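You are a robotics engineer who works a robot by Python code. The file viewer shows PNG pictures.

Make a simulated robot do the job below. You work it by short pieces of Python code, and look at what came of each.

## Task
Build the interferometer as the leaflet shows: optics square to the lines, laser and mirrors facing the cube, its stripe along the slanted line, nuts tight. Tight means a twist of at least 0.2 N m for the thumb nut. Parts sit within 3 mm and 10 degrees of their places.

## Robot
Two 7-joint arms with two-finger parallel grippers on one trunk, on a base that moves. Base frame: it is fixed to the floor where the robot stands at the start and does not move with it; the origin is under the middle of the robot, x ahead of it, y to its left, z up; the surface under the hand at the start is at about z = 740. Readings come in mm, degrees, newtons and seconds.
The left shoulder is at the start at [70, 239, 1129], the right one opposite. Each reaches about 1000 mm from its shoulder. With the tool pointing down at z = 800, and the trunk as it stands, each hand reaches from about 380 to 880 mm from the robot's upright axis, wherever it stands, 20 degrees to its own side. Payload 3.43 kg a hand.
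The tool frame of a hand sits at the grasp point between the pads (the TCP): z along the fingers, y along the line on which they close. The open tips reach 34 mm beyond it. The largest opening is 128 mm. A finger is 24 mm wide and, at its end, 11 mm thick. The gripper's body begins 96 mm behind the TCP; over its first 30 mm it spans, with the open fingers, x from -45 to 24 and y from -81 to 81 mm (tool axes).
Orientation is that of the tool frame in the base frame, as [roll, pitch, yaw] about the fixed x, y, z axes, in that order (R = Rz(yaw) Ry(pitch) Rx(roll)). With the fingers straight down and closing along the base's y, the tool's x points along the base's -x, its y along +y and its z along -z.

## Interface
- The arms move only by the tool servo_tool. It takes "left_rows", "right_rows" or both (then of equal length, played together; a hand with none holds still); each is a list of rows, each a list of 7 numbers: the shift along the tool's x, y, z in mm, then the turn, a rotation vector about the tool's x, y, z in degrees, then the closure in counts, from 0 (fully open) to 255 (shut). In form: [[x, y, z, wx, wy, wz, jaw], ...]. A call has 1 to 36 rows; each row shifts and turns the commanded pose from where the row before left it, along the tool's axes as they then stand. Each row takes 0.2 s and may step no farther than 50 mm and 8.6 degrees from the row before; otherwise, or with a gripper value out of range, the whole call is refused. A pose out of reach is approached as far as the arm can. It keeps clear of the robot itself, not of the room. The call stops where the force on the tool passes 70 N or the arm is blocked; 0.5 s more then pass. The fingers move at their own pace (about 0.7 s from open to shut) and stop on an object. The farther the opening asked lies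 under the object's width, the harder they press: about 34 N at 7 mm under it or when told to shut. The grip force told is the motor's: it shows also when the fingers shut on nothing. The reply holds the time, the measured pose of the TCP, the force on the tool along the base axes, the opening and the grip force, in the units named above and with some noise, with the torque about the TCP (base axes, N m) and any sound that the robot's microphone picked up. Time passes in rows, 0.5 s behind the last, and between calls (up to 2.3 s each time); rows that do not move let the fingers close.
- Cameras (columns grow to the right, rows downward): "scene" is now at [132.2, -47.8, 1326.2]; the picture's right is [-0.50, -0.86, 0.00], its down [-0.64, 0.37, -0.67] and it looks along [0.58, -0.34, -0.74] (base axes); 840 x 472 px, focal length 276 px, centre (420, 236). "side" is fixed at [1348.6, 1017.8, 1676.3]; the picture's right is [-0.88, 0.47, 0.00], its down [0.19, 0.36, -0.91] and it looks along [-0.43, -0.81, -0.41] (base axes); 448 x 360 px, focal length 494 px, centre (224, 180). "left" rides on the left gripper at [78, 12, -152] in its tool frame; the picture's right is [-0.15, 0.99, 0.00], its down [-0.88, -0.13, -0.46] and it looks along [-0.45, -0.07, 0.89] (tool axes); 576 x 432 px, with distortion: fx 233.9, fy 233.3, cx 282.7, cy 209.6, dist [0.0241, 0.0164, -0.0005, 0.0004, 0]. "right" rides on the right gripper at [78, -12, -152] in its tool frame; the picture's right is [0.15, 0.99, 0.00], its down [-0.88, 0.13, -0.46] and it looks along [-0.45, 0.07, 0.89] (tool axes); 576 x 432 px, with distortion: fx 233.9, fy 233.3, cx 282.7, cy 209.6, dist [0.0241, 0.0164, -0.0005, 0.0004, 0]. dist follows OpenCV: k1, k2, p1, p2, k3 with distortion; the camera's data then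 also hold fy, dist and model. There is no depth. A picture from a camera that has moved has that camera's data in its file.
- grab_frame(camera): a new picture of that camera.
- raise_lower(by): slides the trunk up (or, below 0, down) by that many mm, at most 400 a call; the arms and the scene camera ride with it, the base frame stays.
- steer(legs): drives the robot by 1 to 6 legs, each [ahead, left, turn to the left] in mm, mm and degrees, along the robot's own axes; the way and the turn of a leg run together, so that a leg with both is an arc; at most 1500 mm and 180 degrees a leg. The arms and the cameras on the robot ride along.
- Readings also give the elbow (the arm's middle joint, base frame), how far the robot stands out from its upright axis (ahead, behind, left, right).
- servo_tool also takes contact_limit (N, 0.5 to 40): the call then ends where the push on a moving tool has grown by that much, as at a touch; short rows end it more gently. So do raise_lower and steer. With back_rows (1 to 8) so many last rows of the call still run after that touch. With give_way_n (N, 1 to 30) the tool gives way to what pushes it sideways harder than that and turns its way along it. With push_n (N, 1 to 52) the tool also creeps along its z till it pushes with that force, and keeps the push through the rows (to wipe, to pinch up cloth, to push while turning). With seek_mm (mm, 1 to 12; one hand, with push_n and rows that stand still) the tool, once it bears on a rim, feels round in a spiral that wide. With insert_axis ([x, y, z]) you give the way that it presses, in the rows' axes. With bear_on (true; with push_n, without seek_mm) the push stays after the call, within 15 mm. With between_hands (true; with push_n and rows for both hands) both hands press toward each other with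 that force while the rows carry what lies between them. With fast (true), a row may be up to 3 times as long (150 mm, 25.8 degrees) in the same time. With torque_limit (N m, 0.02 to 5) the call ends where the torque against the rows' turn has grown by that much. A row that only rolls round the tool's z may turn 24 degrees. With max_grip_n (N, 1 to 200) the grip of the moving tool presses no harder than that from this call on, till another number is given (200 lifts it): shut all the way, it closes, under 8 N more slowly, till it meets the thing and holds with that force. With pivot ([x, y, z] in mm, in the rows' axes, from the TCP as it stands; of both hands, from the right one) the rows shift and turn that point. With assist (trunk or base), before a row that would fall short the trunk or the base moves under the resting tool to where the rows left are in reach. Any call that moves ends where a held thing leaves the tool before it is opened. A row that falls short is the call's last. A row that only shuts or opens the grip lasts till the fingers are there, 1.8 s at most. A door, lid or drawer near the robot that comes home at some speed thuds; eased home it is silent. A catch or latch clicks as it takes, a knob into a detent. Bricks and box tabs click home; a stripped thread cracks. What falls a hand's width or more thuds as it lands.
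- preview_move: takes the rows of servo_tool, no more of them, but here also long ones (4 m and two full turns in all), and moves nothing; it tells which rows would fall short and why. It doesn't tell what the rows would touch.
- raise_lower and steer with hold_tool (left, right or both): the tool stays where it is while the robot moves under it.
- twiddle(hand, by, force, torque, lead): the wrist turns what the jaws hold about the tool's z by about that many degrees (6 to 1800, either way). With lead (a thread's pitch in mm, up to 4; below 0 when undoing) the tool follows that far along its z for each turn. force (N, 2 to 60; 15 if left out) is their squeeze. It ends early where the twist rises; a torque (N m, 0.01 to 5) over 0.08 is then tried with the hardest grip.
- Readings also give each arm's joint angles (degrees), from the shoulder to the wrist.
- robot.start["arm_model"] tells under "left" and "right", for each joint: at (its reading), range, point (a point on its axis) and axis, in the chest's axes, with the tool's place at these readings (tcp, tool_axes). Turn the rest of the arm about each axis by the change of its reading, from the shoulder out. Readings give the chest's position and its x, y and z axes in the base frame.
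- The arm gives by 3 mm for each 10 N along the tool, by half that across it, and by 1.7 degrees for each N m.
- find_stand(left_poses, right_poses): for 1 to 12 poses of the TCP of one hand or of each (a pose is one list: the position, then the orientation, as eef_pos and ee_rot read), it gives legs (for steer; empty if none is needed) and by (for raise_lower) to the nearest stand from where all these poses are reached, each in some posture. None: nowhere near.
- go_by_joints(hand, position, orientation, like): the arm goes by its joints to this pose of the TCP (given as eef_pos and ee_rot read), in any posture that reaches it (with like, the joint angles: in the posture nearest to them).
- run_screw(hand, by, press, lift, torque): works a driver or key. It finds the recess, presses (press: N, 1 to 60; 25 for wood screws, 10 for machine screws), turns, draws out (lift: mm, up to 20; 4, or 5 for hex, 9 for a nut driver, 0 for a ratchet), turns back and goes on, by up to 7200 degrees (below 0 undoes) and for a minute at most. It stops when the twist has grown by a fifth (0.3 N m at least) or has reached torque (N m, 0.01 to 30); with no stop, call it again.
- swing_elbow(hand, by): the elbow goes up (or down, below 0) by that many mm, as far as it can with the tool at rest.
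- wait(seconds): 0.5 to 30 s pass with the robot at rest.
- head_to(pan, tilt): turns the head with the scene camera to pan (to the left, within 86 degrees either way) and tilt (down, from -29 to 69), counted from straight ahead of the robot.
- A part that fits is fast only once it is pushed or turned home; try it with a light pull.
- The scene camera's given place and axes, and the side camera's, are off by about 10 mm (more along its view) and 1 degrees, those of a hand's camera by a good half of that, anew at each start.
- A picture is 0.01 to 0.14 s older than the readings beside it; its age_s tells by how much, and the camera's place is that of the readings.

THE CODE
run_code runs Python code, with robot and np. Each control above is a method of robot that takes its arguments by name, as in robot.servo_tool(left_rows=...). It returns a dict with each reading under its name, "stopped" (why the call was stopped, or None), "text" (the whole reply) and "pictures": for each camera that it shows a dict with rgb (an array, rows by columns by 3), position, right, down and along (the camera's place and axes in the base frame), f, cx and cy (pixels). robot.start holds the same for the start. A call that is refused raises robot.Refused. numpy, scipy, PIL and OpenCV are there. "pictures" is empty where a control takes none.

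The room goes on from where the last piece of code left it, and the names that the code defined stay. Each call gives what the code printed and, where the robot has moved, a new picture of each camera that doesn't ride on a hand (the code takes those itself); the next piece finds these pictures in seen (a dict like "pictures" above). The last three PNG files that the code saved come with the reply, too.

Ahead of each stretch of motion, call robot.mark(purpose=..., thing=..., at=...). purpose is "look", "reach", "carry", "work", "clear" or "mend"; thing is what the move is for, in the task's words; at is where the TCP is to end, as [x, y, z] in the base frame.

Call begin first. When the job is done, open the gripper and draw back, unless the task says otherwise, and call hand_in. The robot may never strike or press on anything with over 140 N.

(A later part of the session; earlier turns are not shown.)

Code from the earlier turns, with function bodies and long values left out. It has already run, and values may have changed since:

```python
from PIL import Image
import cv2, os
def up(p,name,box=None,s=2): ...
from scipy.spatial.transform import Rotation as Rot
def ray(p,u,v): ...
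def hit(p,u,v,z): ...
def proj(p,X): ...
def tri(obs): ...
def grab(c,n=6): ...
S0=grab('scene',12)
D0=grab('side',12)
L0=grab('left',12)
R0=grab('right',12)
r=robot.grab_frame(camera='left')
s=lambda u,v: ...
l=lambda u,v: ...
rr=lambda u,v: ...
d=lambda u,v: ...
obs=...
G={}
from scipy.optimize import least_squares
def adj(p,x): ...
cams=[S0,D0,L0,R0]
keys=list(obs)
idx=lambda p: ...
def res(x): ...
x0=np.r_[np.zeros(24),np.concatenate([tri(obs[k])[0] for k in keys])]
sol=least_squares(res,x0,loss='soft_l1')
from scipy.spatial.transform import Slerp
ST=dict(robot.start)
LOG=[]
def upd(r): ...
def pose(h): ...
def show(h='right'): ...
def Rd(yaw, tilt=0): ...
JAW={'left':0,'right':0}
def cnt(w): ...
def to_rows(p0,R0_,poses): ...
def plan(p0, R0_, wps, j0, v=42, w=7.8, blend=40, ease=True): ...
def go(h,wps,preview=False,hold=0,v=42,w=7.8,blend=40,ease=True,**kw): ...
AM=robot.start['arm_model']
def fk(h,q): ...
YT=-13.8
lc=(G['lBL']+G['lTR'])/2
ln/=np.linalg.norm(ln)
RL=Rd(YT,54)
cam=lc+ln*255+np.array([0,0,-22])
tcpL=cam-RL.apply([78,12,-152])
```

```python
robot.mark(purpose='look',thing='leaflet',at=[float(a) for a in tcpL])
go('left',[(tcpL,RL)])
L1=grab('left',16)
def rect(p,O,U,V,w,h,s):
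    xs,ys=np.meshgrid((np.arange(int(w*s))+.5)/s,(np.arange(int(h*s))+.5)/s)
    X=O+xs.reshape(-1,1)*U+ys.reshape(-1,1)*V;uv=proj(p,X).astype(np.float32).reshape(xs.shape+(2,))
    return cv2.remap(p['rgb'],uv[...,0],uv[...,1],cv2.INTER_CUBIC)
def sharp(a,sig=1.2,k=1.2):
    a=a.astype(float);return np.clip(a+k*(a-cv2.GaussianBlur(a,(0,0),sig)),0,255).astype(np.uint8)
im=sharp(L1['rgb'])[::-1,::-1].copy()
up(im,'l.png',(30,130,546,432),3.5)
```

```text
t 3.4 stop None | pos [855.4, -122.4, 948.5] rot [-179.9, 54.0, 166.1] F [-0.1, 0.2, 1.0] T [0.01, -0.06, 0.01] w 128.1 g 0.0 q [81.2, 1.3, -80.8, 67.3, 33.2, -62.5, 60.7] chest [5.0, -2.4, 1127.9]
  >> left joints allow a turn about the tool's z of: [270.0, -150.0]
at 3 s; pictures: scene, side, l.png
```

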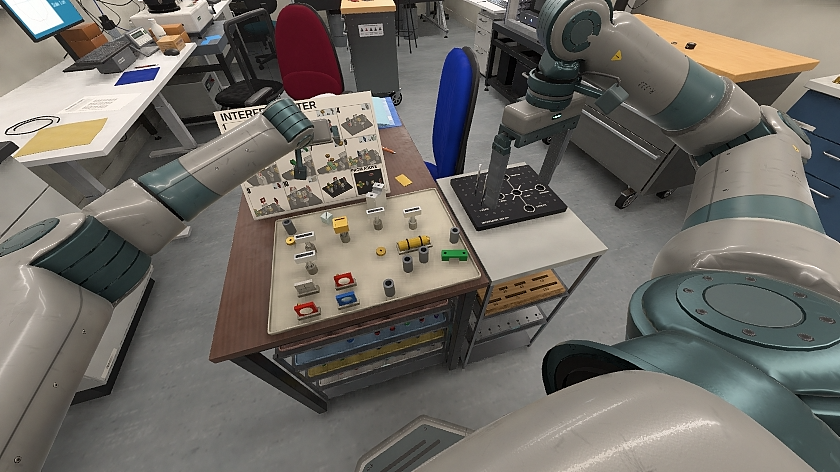

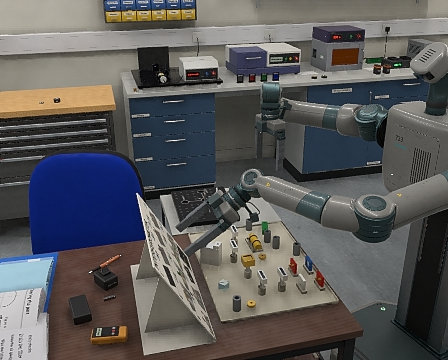

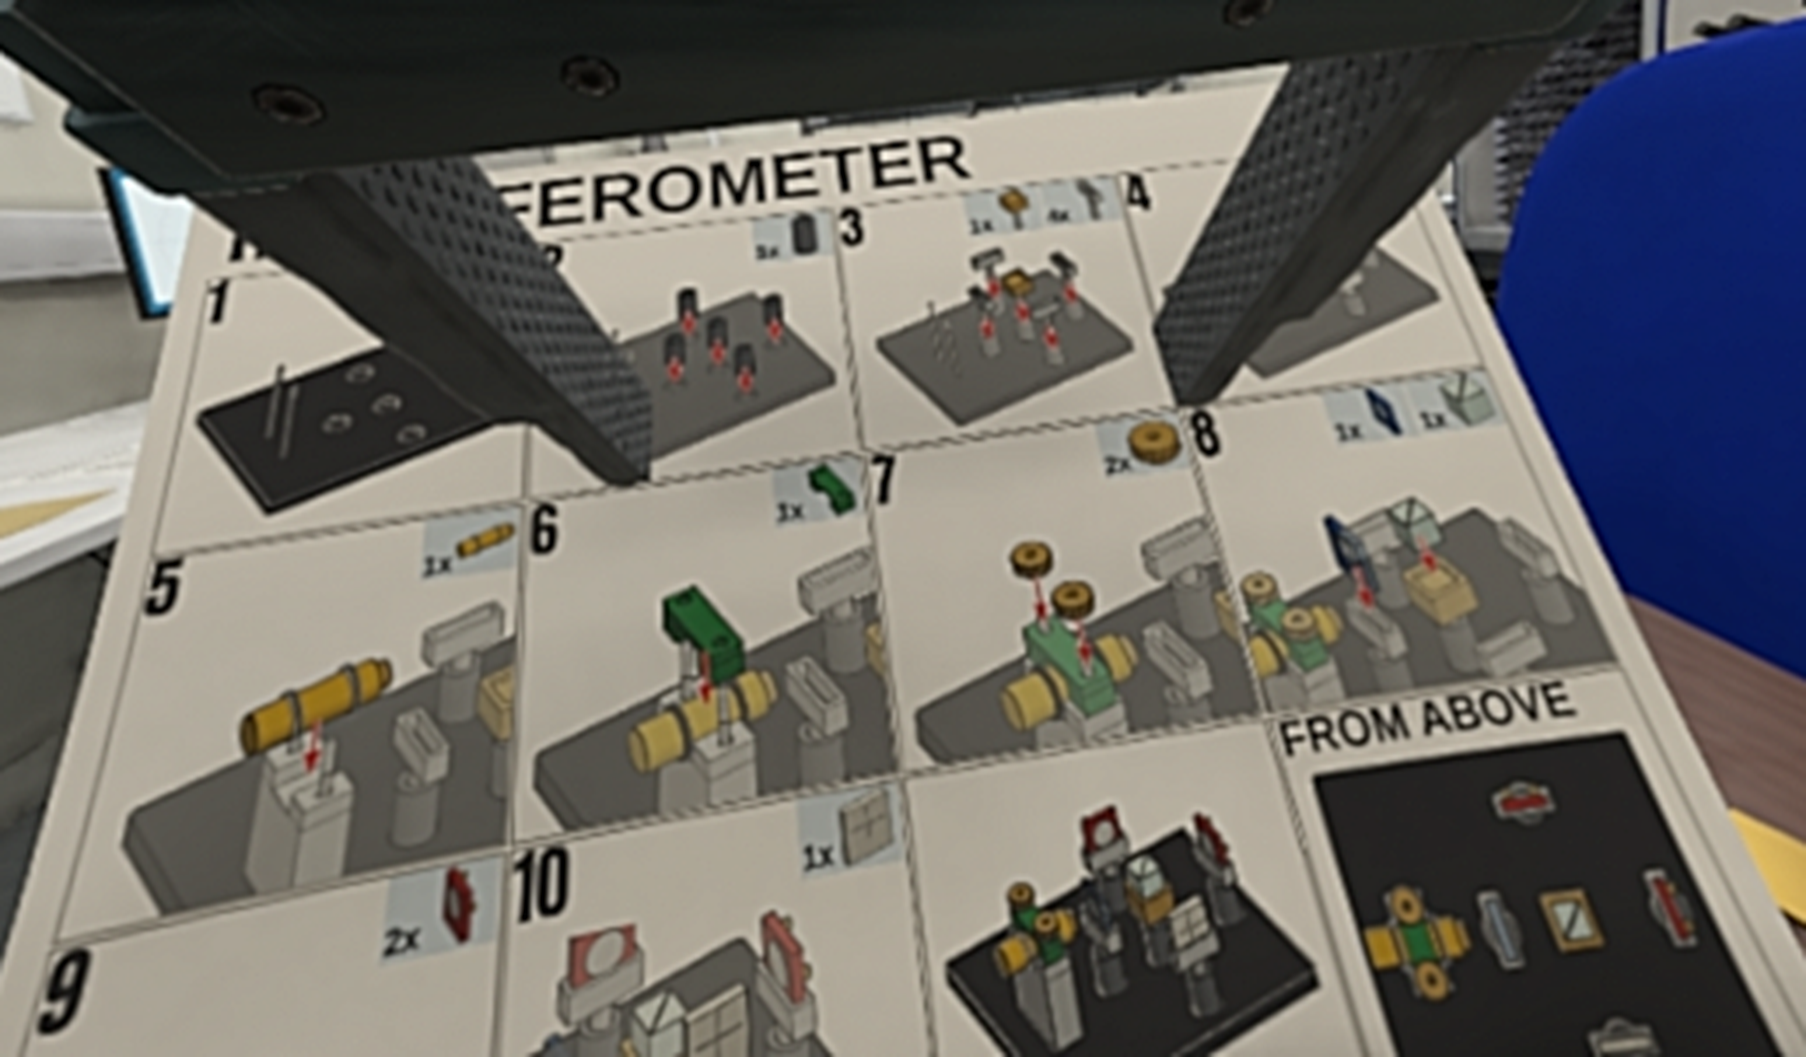

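```python
print(L1['position'], pose('left')[0]+pose('left')[1].apply([78,12,-152]))
robot.mark(purpose='clear',thing='leaflet',at=[560,330,960])
go('left',[([800,-100,915],Rd(YT,30))])
L2=grab('left',16)
up(sharp(L2['rgb'])[::-1,::-1].copy(),'l.png',(60,140,516,380),4)
go('left',[([700,20,950],Rd(YT,20)),([560,330,960],Rd(0,0))])
S1=grab('scene',12)
up(S1,'s.png',(205,85,400,225),8)
```

```text
[695.4 -69.1 973.8] [694.5 -69.9 974.7]
t 5.1 stop None | pos [801.4, -99.3, 914.4] rot [179.9, 30.1, 166.6] F [0.0, -0.3, -0.3] T [0.02, -0.03, -0.01] w 128.1 g 0.0 q [82.5, 0.3, -76.8, 64.1, 54.6, -78.1, 49.2] chest [5.0, -2.6, 1127.9]
  >> left joints allow a turn about the tool's z of: [220.0, -150.0]
t 9.0 stop None | pos [560.2, 330.9, 959.9] rot [180.0, 0.0, 179.8] F [1.2, 0.2, -0.8] T [0.02, 0.03, 0.02] w 128.1 g 0.0 q [83.8, 55.3, -70.6, 109.6, 91.3, -104.6, 53.5] chest [3.4, -0.1, 1129.6]
  >> left joints allow a turn about the tool's z of: [220.0, -120.0]
at 9 s; pictures: scene, side, l.png, s.png
```

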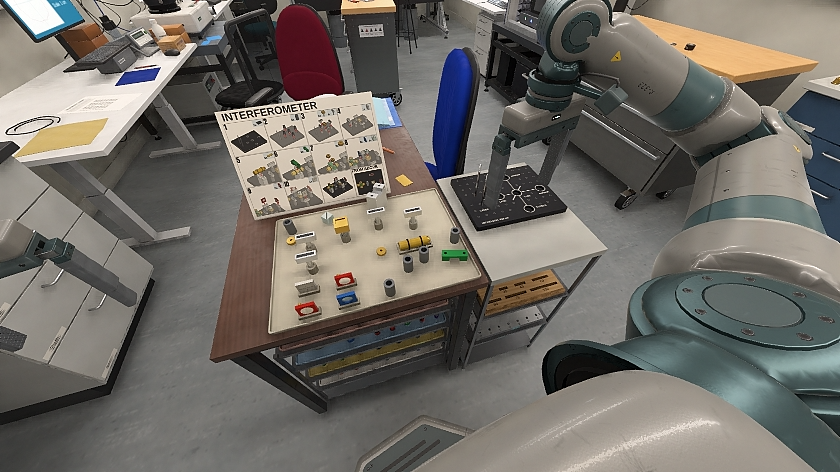

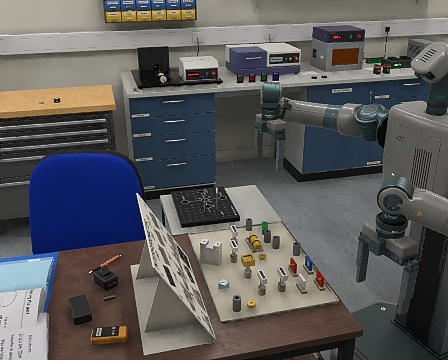

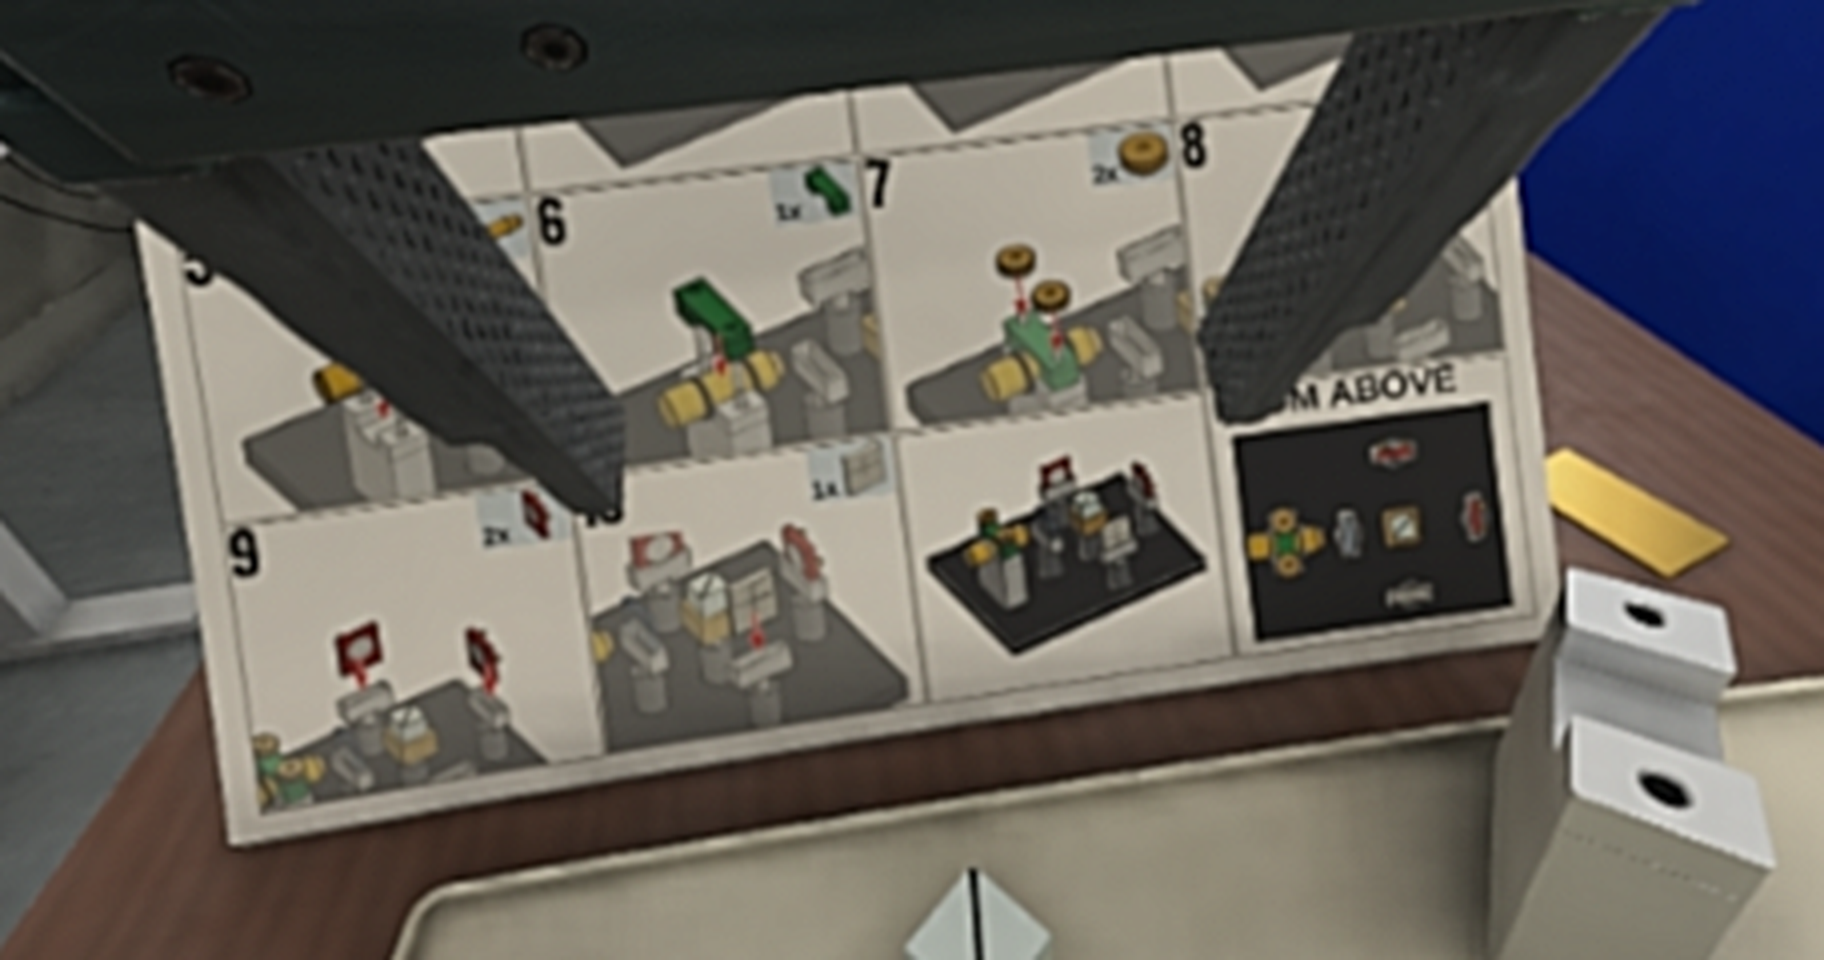

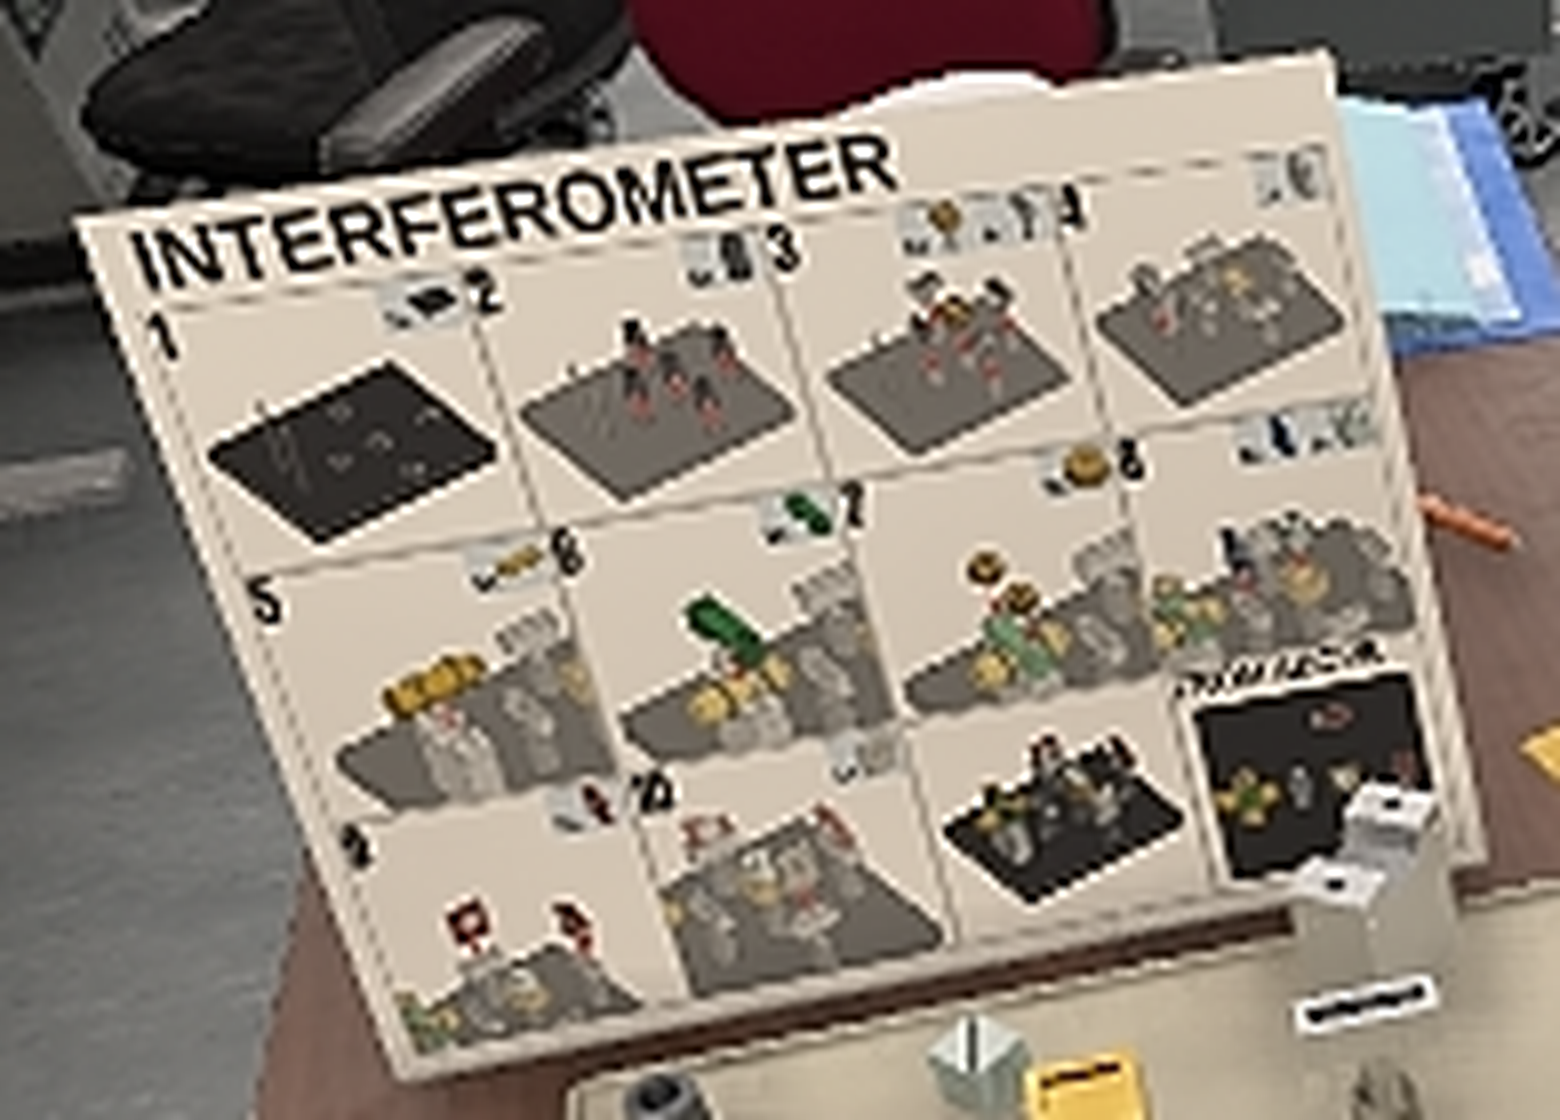

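```python
show('right')
def ik_pre(seq):
    p,R=pose('right');ps=[(np.array(a,float),b,0) for a,b in seq]
    print(robot.preview_move(right_rows=to_rows(p,R,ps))['text'])
for k,yaw,z in [('tA',YT,795),('tA',10,795),('n2',YT,780),('tB',YT,795),('cube',31,785),('cl2',-30,780),('laser',-104,785),('laser',76,785),('hm2',YT,810),('hm2',YT,930),('hm1',-104,930),('hl',-104,930),('hl',76,930),('st1',YT,1000),('st1',-104,1000)]:
    print(k,yaw,z,end=': ');ik_pre([([500,-380,900],Rd(YT)),([*G[k][:2],max(z,900)],Rd(yaw)),([*G[k][:2],z],Rd(yaw))])
```

```text
t 9.0 stop None | pos [400.6, -416.4, 1003.8] rot [179.8, -0.1, -179.9] F [0.0, 0.0, 0.2] T [0.01, -0.02, 0.0] w 128.1 g 0.0 q [63.2, 74.7, -36.8, 130.6, -77.0, 114.9, -124.4] chest [3.4, -0.1, 1129.6]
  >> left joints allow a turn about the tool's z of: [220.0, -120.0]
tA -13.8 795: every row is in reach
tA 10 795: every row is in reach
n2 -13.8 780: every row is in reach
tB -13.8 795: every row is in reach
cube 31 785: every row is in reach
cl2 -30 780: every row is in reach
laser -104 785: every row is in reach
laser 76 785: right hand would fall short: row 2, 3 (row 2: joint 7 at its end (1 is at the shoulder); short by 30.0 mm and 21.0 degrees; another posture of the arm reaches the last pose; with assist the robot looks for a place from which the rows are in reach)
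hm2 -13.8 810: every row is in reach
hm2 -13.8 930: every row is in reach
hm1 -104 930: every row is in reach
hl -104 930: every row is in reach
hl 76 930: right hand would fall short: row 2, 3 (row 2: joint 7 at its end (1 is at the shoulder); short by 122.0 mm and 49.0 degrees; another posture of the arm reaches the last pose; with assist the robot looks for a place from which the rows are in reach)
st1 -13.8 1000: every row is in reach
st1 -104 1000: every row is in reach
at 9 s; pictures: scene, side
```

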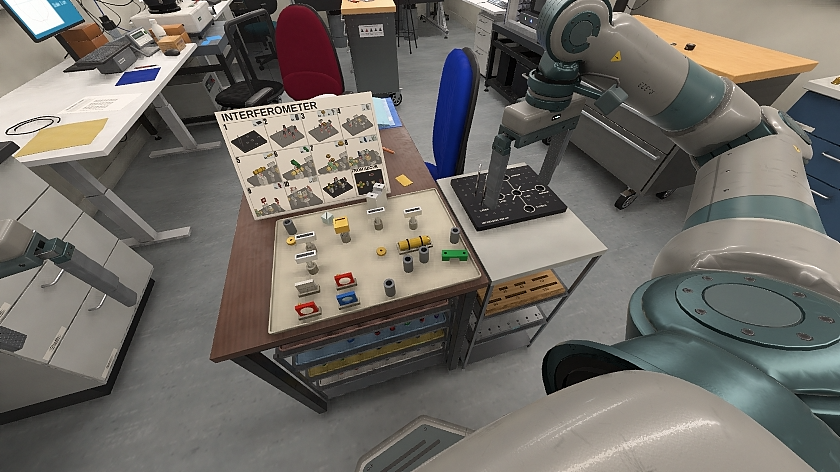

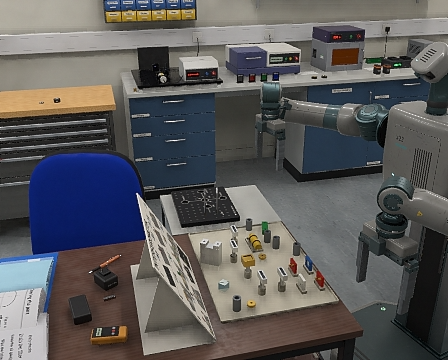

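```python
V={'R0':R0}
def mk(p,t,at): robot.mark(purpose=p,thing=t,at=[float(a) for a in at])
def snap(n,k=10):
    p=grab('right',k);p['w']=ST['right_grip_width'];p['tcp'],p['R']=pose('right');V[n]=p;return p
mk('reach','post holder',[508,-369.5,797])
go('right',[([508,-369.5,855],Rd(YT),cnt(52))],hold=2)
p=snap('a1');up(p,'r.png',s=2.5)
print(p['position'],p['tcp']+p['R'].apply([78,-12,-152]))
```

```text
t 11.5 stop None | pos [506.2, -370.0, 855.9] rot [-179.5, 0.1, 166.4] F [0.5, -0.2, -0.2] T [-0.03, 0.0, 0.01] w 51.9 g 0.0 q [58.6, 62.0, -55.1, 118.9, -99.9, 102.6, -115.1] chest [3.4, 0.3, 1128.5]
  >> right joints allow a turn about the tool's z of: [290.0, -50.0]
[ 428.3 -362.5 1007. ] [ 427.6 -362.  1007.9]
at 12 s; pictures: scene, side, r.png
```

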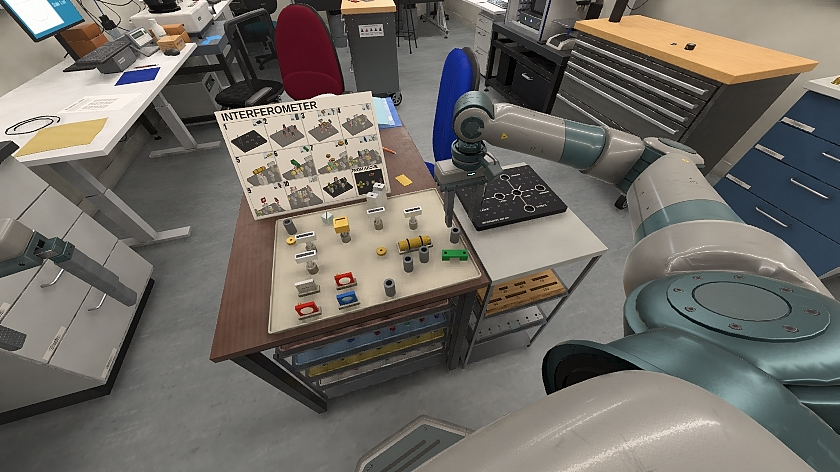

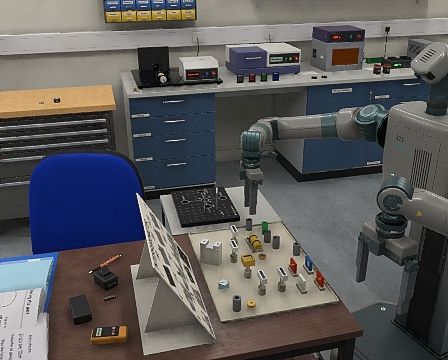

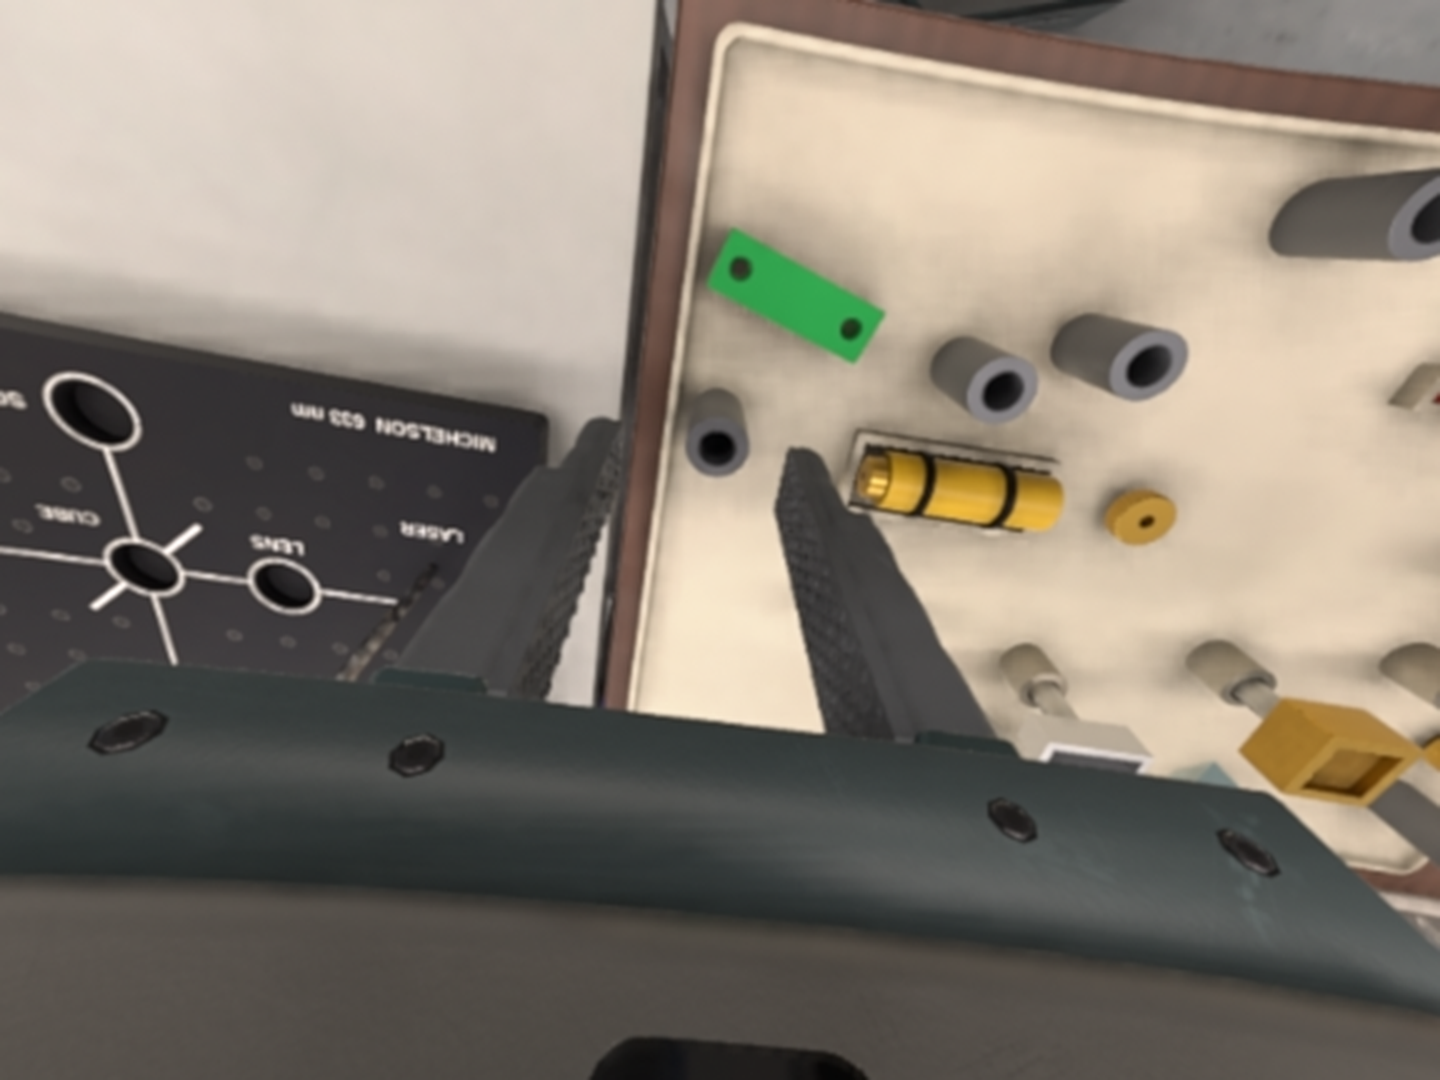

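```python
from scipy.ndimage import map_coordinates
from PIL import ImageDraw
old=V['a1'];p=snap('a1');print(old['position'],p['position'],np.abs(old['rgb'].astype(int)-p['rgb']).mean())
def zoom(p,name,box,s=10,pts=(),lines=(),gam=1.,grid=True):
    a=p['rgb'] if isinstance(p,dict) else p
    a=(255*(a/255.)**gam).astype(np.uint8)
    im=Image.fromarray(a).crop(box);im=im.resize((im.width*s,im.height*s),Image.BICUBIC);dr=ImageDraw.Draw(im)
    f=lambda u,v:((u-box[0]+.5)*s,(v-box[1]+.5)*s)
    if grid:
        for u in range(-(-box[0]//10)*10,box[2],10):
            dr.text((f(u,0)[0]-8,2),str(u),fill=(255,0,255))
            for v in range(-(-box[1]//10)*10,box[3],10):
                x,y=f(u,v);dr.rectangle([x-1,y-1,x,y],fill=(255,0,255))
        for v in range(-(-box[1]//10)*10,box[3],10):dr.text((2,f(0,v)[1]-5),str(v),fill=(255,0,255))
    for u,v in pts:
        x,y=f(u,v);dr.line([x-5,y,x+5,y],fill=(255,0,0));dr.line([x,y-5,x,y+5],fill=(255,0,0))
    for L in lines: dr.line([f(*a) for a in L],fill=(0,255,255))
    if name: im.save(name)
    return im
def circ(X,r,n=48):
    t=np.linspace(0,2*np.pi,n+1);return np.array(X)+r*np.c_[np.cos(t),np.sin(t),0*t]
def fitcirc(p,X,r,mode,rng=2.5,it=3,ch=None,fixr=False,mask=None):
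    g=p['rgb'].astype(float);g=g.mean(2) if ch is None else g@np.array(ch)
    X=np.array(X,float);t=np.linspace(0,2*np.pi,48,endpoint=False)
    if mask is not None:t=t[mask(np.degrees(t))]
    D=np.c_[np.cos(t),np.sin(t),0*t]
    for k in range(it):
        rs=np.arange(max(.2,r-rng),r+rng,.05);uv=proj(p,(X+D[:,None]*rs[None,:,None]).reshape(-1,3))
        I=map_coordinates(g,[uv[:,1],uv[:,0]],order=3,mode='nearest').reshape(len(t),-1)
        sc=I if mode=='ring' else (np.abs(np.gradient(I,axis=1)) if mode==0 else mode*np.gradient(I,axis=1))
        E=X[:2]+D[:,:2]*rs[sc.argmax(1)][:,None]
        so=least_squares(lambda x:np.linalg.norm(E-x[:2],axis=1)-(r if fixr else x[2]),[*X[:2],r],loss='cauchy',f_scale=.25)
        X[:2]=so.x[:2];r=r if fixr else so.x[2];rng=max(1.2,rng*.6)
    return X,r,float(np.median(np.abs(so.fun))),proj(p,X)[0]
# nominal mount
CM=np.array([78.,-12,-152])
Rc=lambda p:np.c_[p['right'],p['down'],p['along']]
R00=Rot.from_euler('xyz',robot.start['right_ee_rot'],degrees=True)
np.set_printoptions(precision=4,suppress=True)
print(R00.as_matrix().T@Rc(R0),R00.inv().apply(R0['position']-robot.start['right_eef_pos']))
print(p['R'].as_matrix().T@Rc(p),p['R'].inv().apply(p['position']-p['tcp']))
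np.set_printoptions(precision=2,suppress=True)
w=p['w'];tips=np.array([[x,y,34] for y in(-w/2,w/2) for x in(-12,12)])
zoom(p,'z.png',(200,140,370,300),8,pts=proj(p,p['tcp']+p['R'].apply(tips)),gam=.7)
```

```text
[ 428.3 -362.5 1007. ] [ 428.3 -362.5 1007. ] 2.59188260888203
[[ 0.1452 -0.8801 -0.4519]
 [ 0.9895  0.1301  0.0645]
 [ 0.002  -0.4565  0.8897]] [  77.4876  -12.0995 -152.2863]
[[ 0.1463 -0.8802 -0.4515]
 [ 0.9893  0.1298  0.0678]
 [-0.0011 -0.4566  0.8896]] [  77.2155  -12.3472 -151.133 ]
at 12 s; pictures: z.png
```

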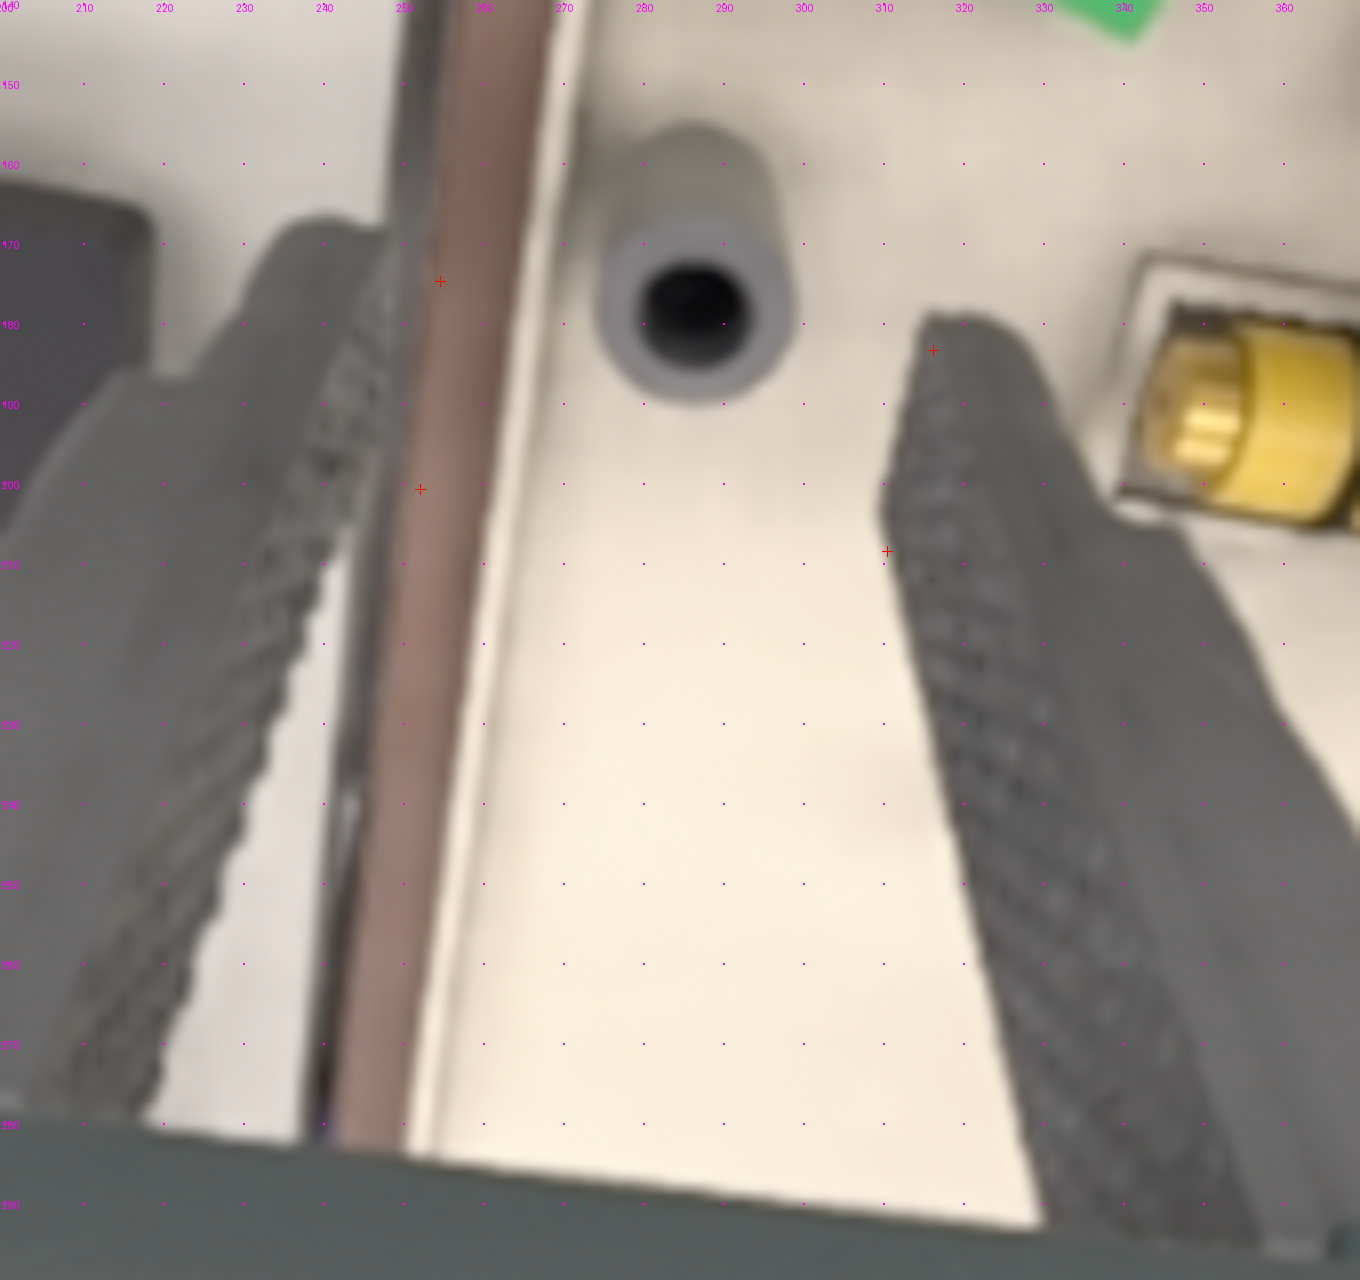

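```python
R0['w']=128.1;R0['tcp']=np.array(robot.start['right_eef_pos']);R0['R']=R00
p=R0;w=p['w'];tips=np.array([[x,y,34] for y in(-w/2,w/2) for x in(-12,12)])
zoom(p,'z.png',(90,140,230,280),8,pts=proj(p,p['tcp']+p['R'].apply(tips)),gam=.6)
zoom(p,'z2.png',(290,150,450,310),8,pts=proj(p,p['tcp']+p['R'].apply(tips)),gam=.7)
a=np.clip((V['a1']['rgb'].astype(float)-30)*2.5,0,255).astype(np.uint8)
zoom(a,'z3.png',(215,155,275,225),14)
```

```text
at 12 s; pictures: z.png, z2.png, z3.png
```

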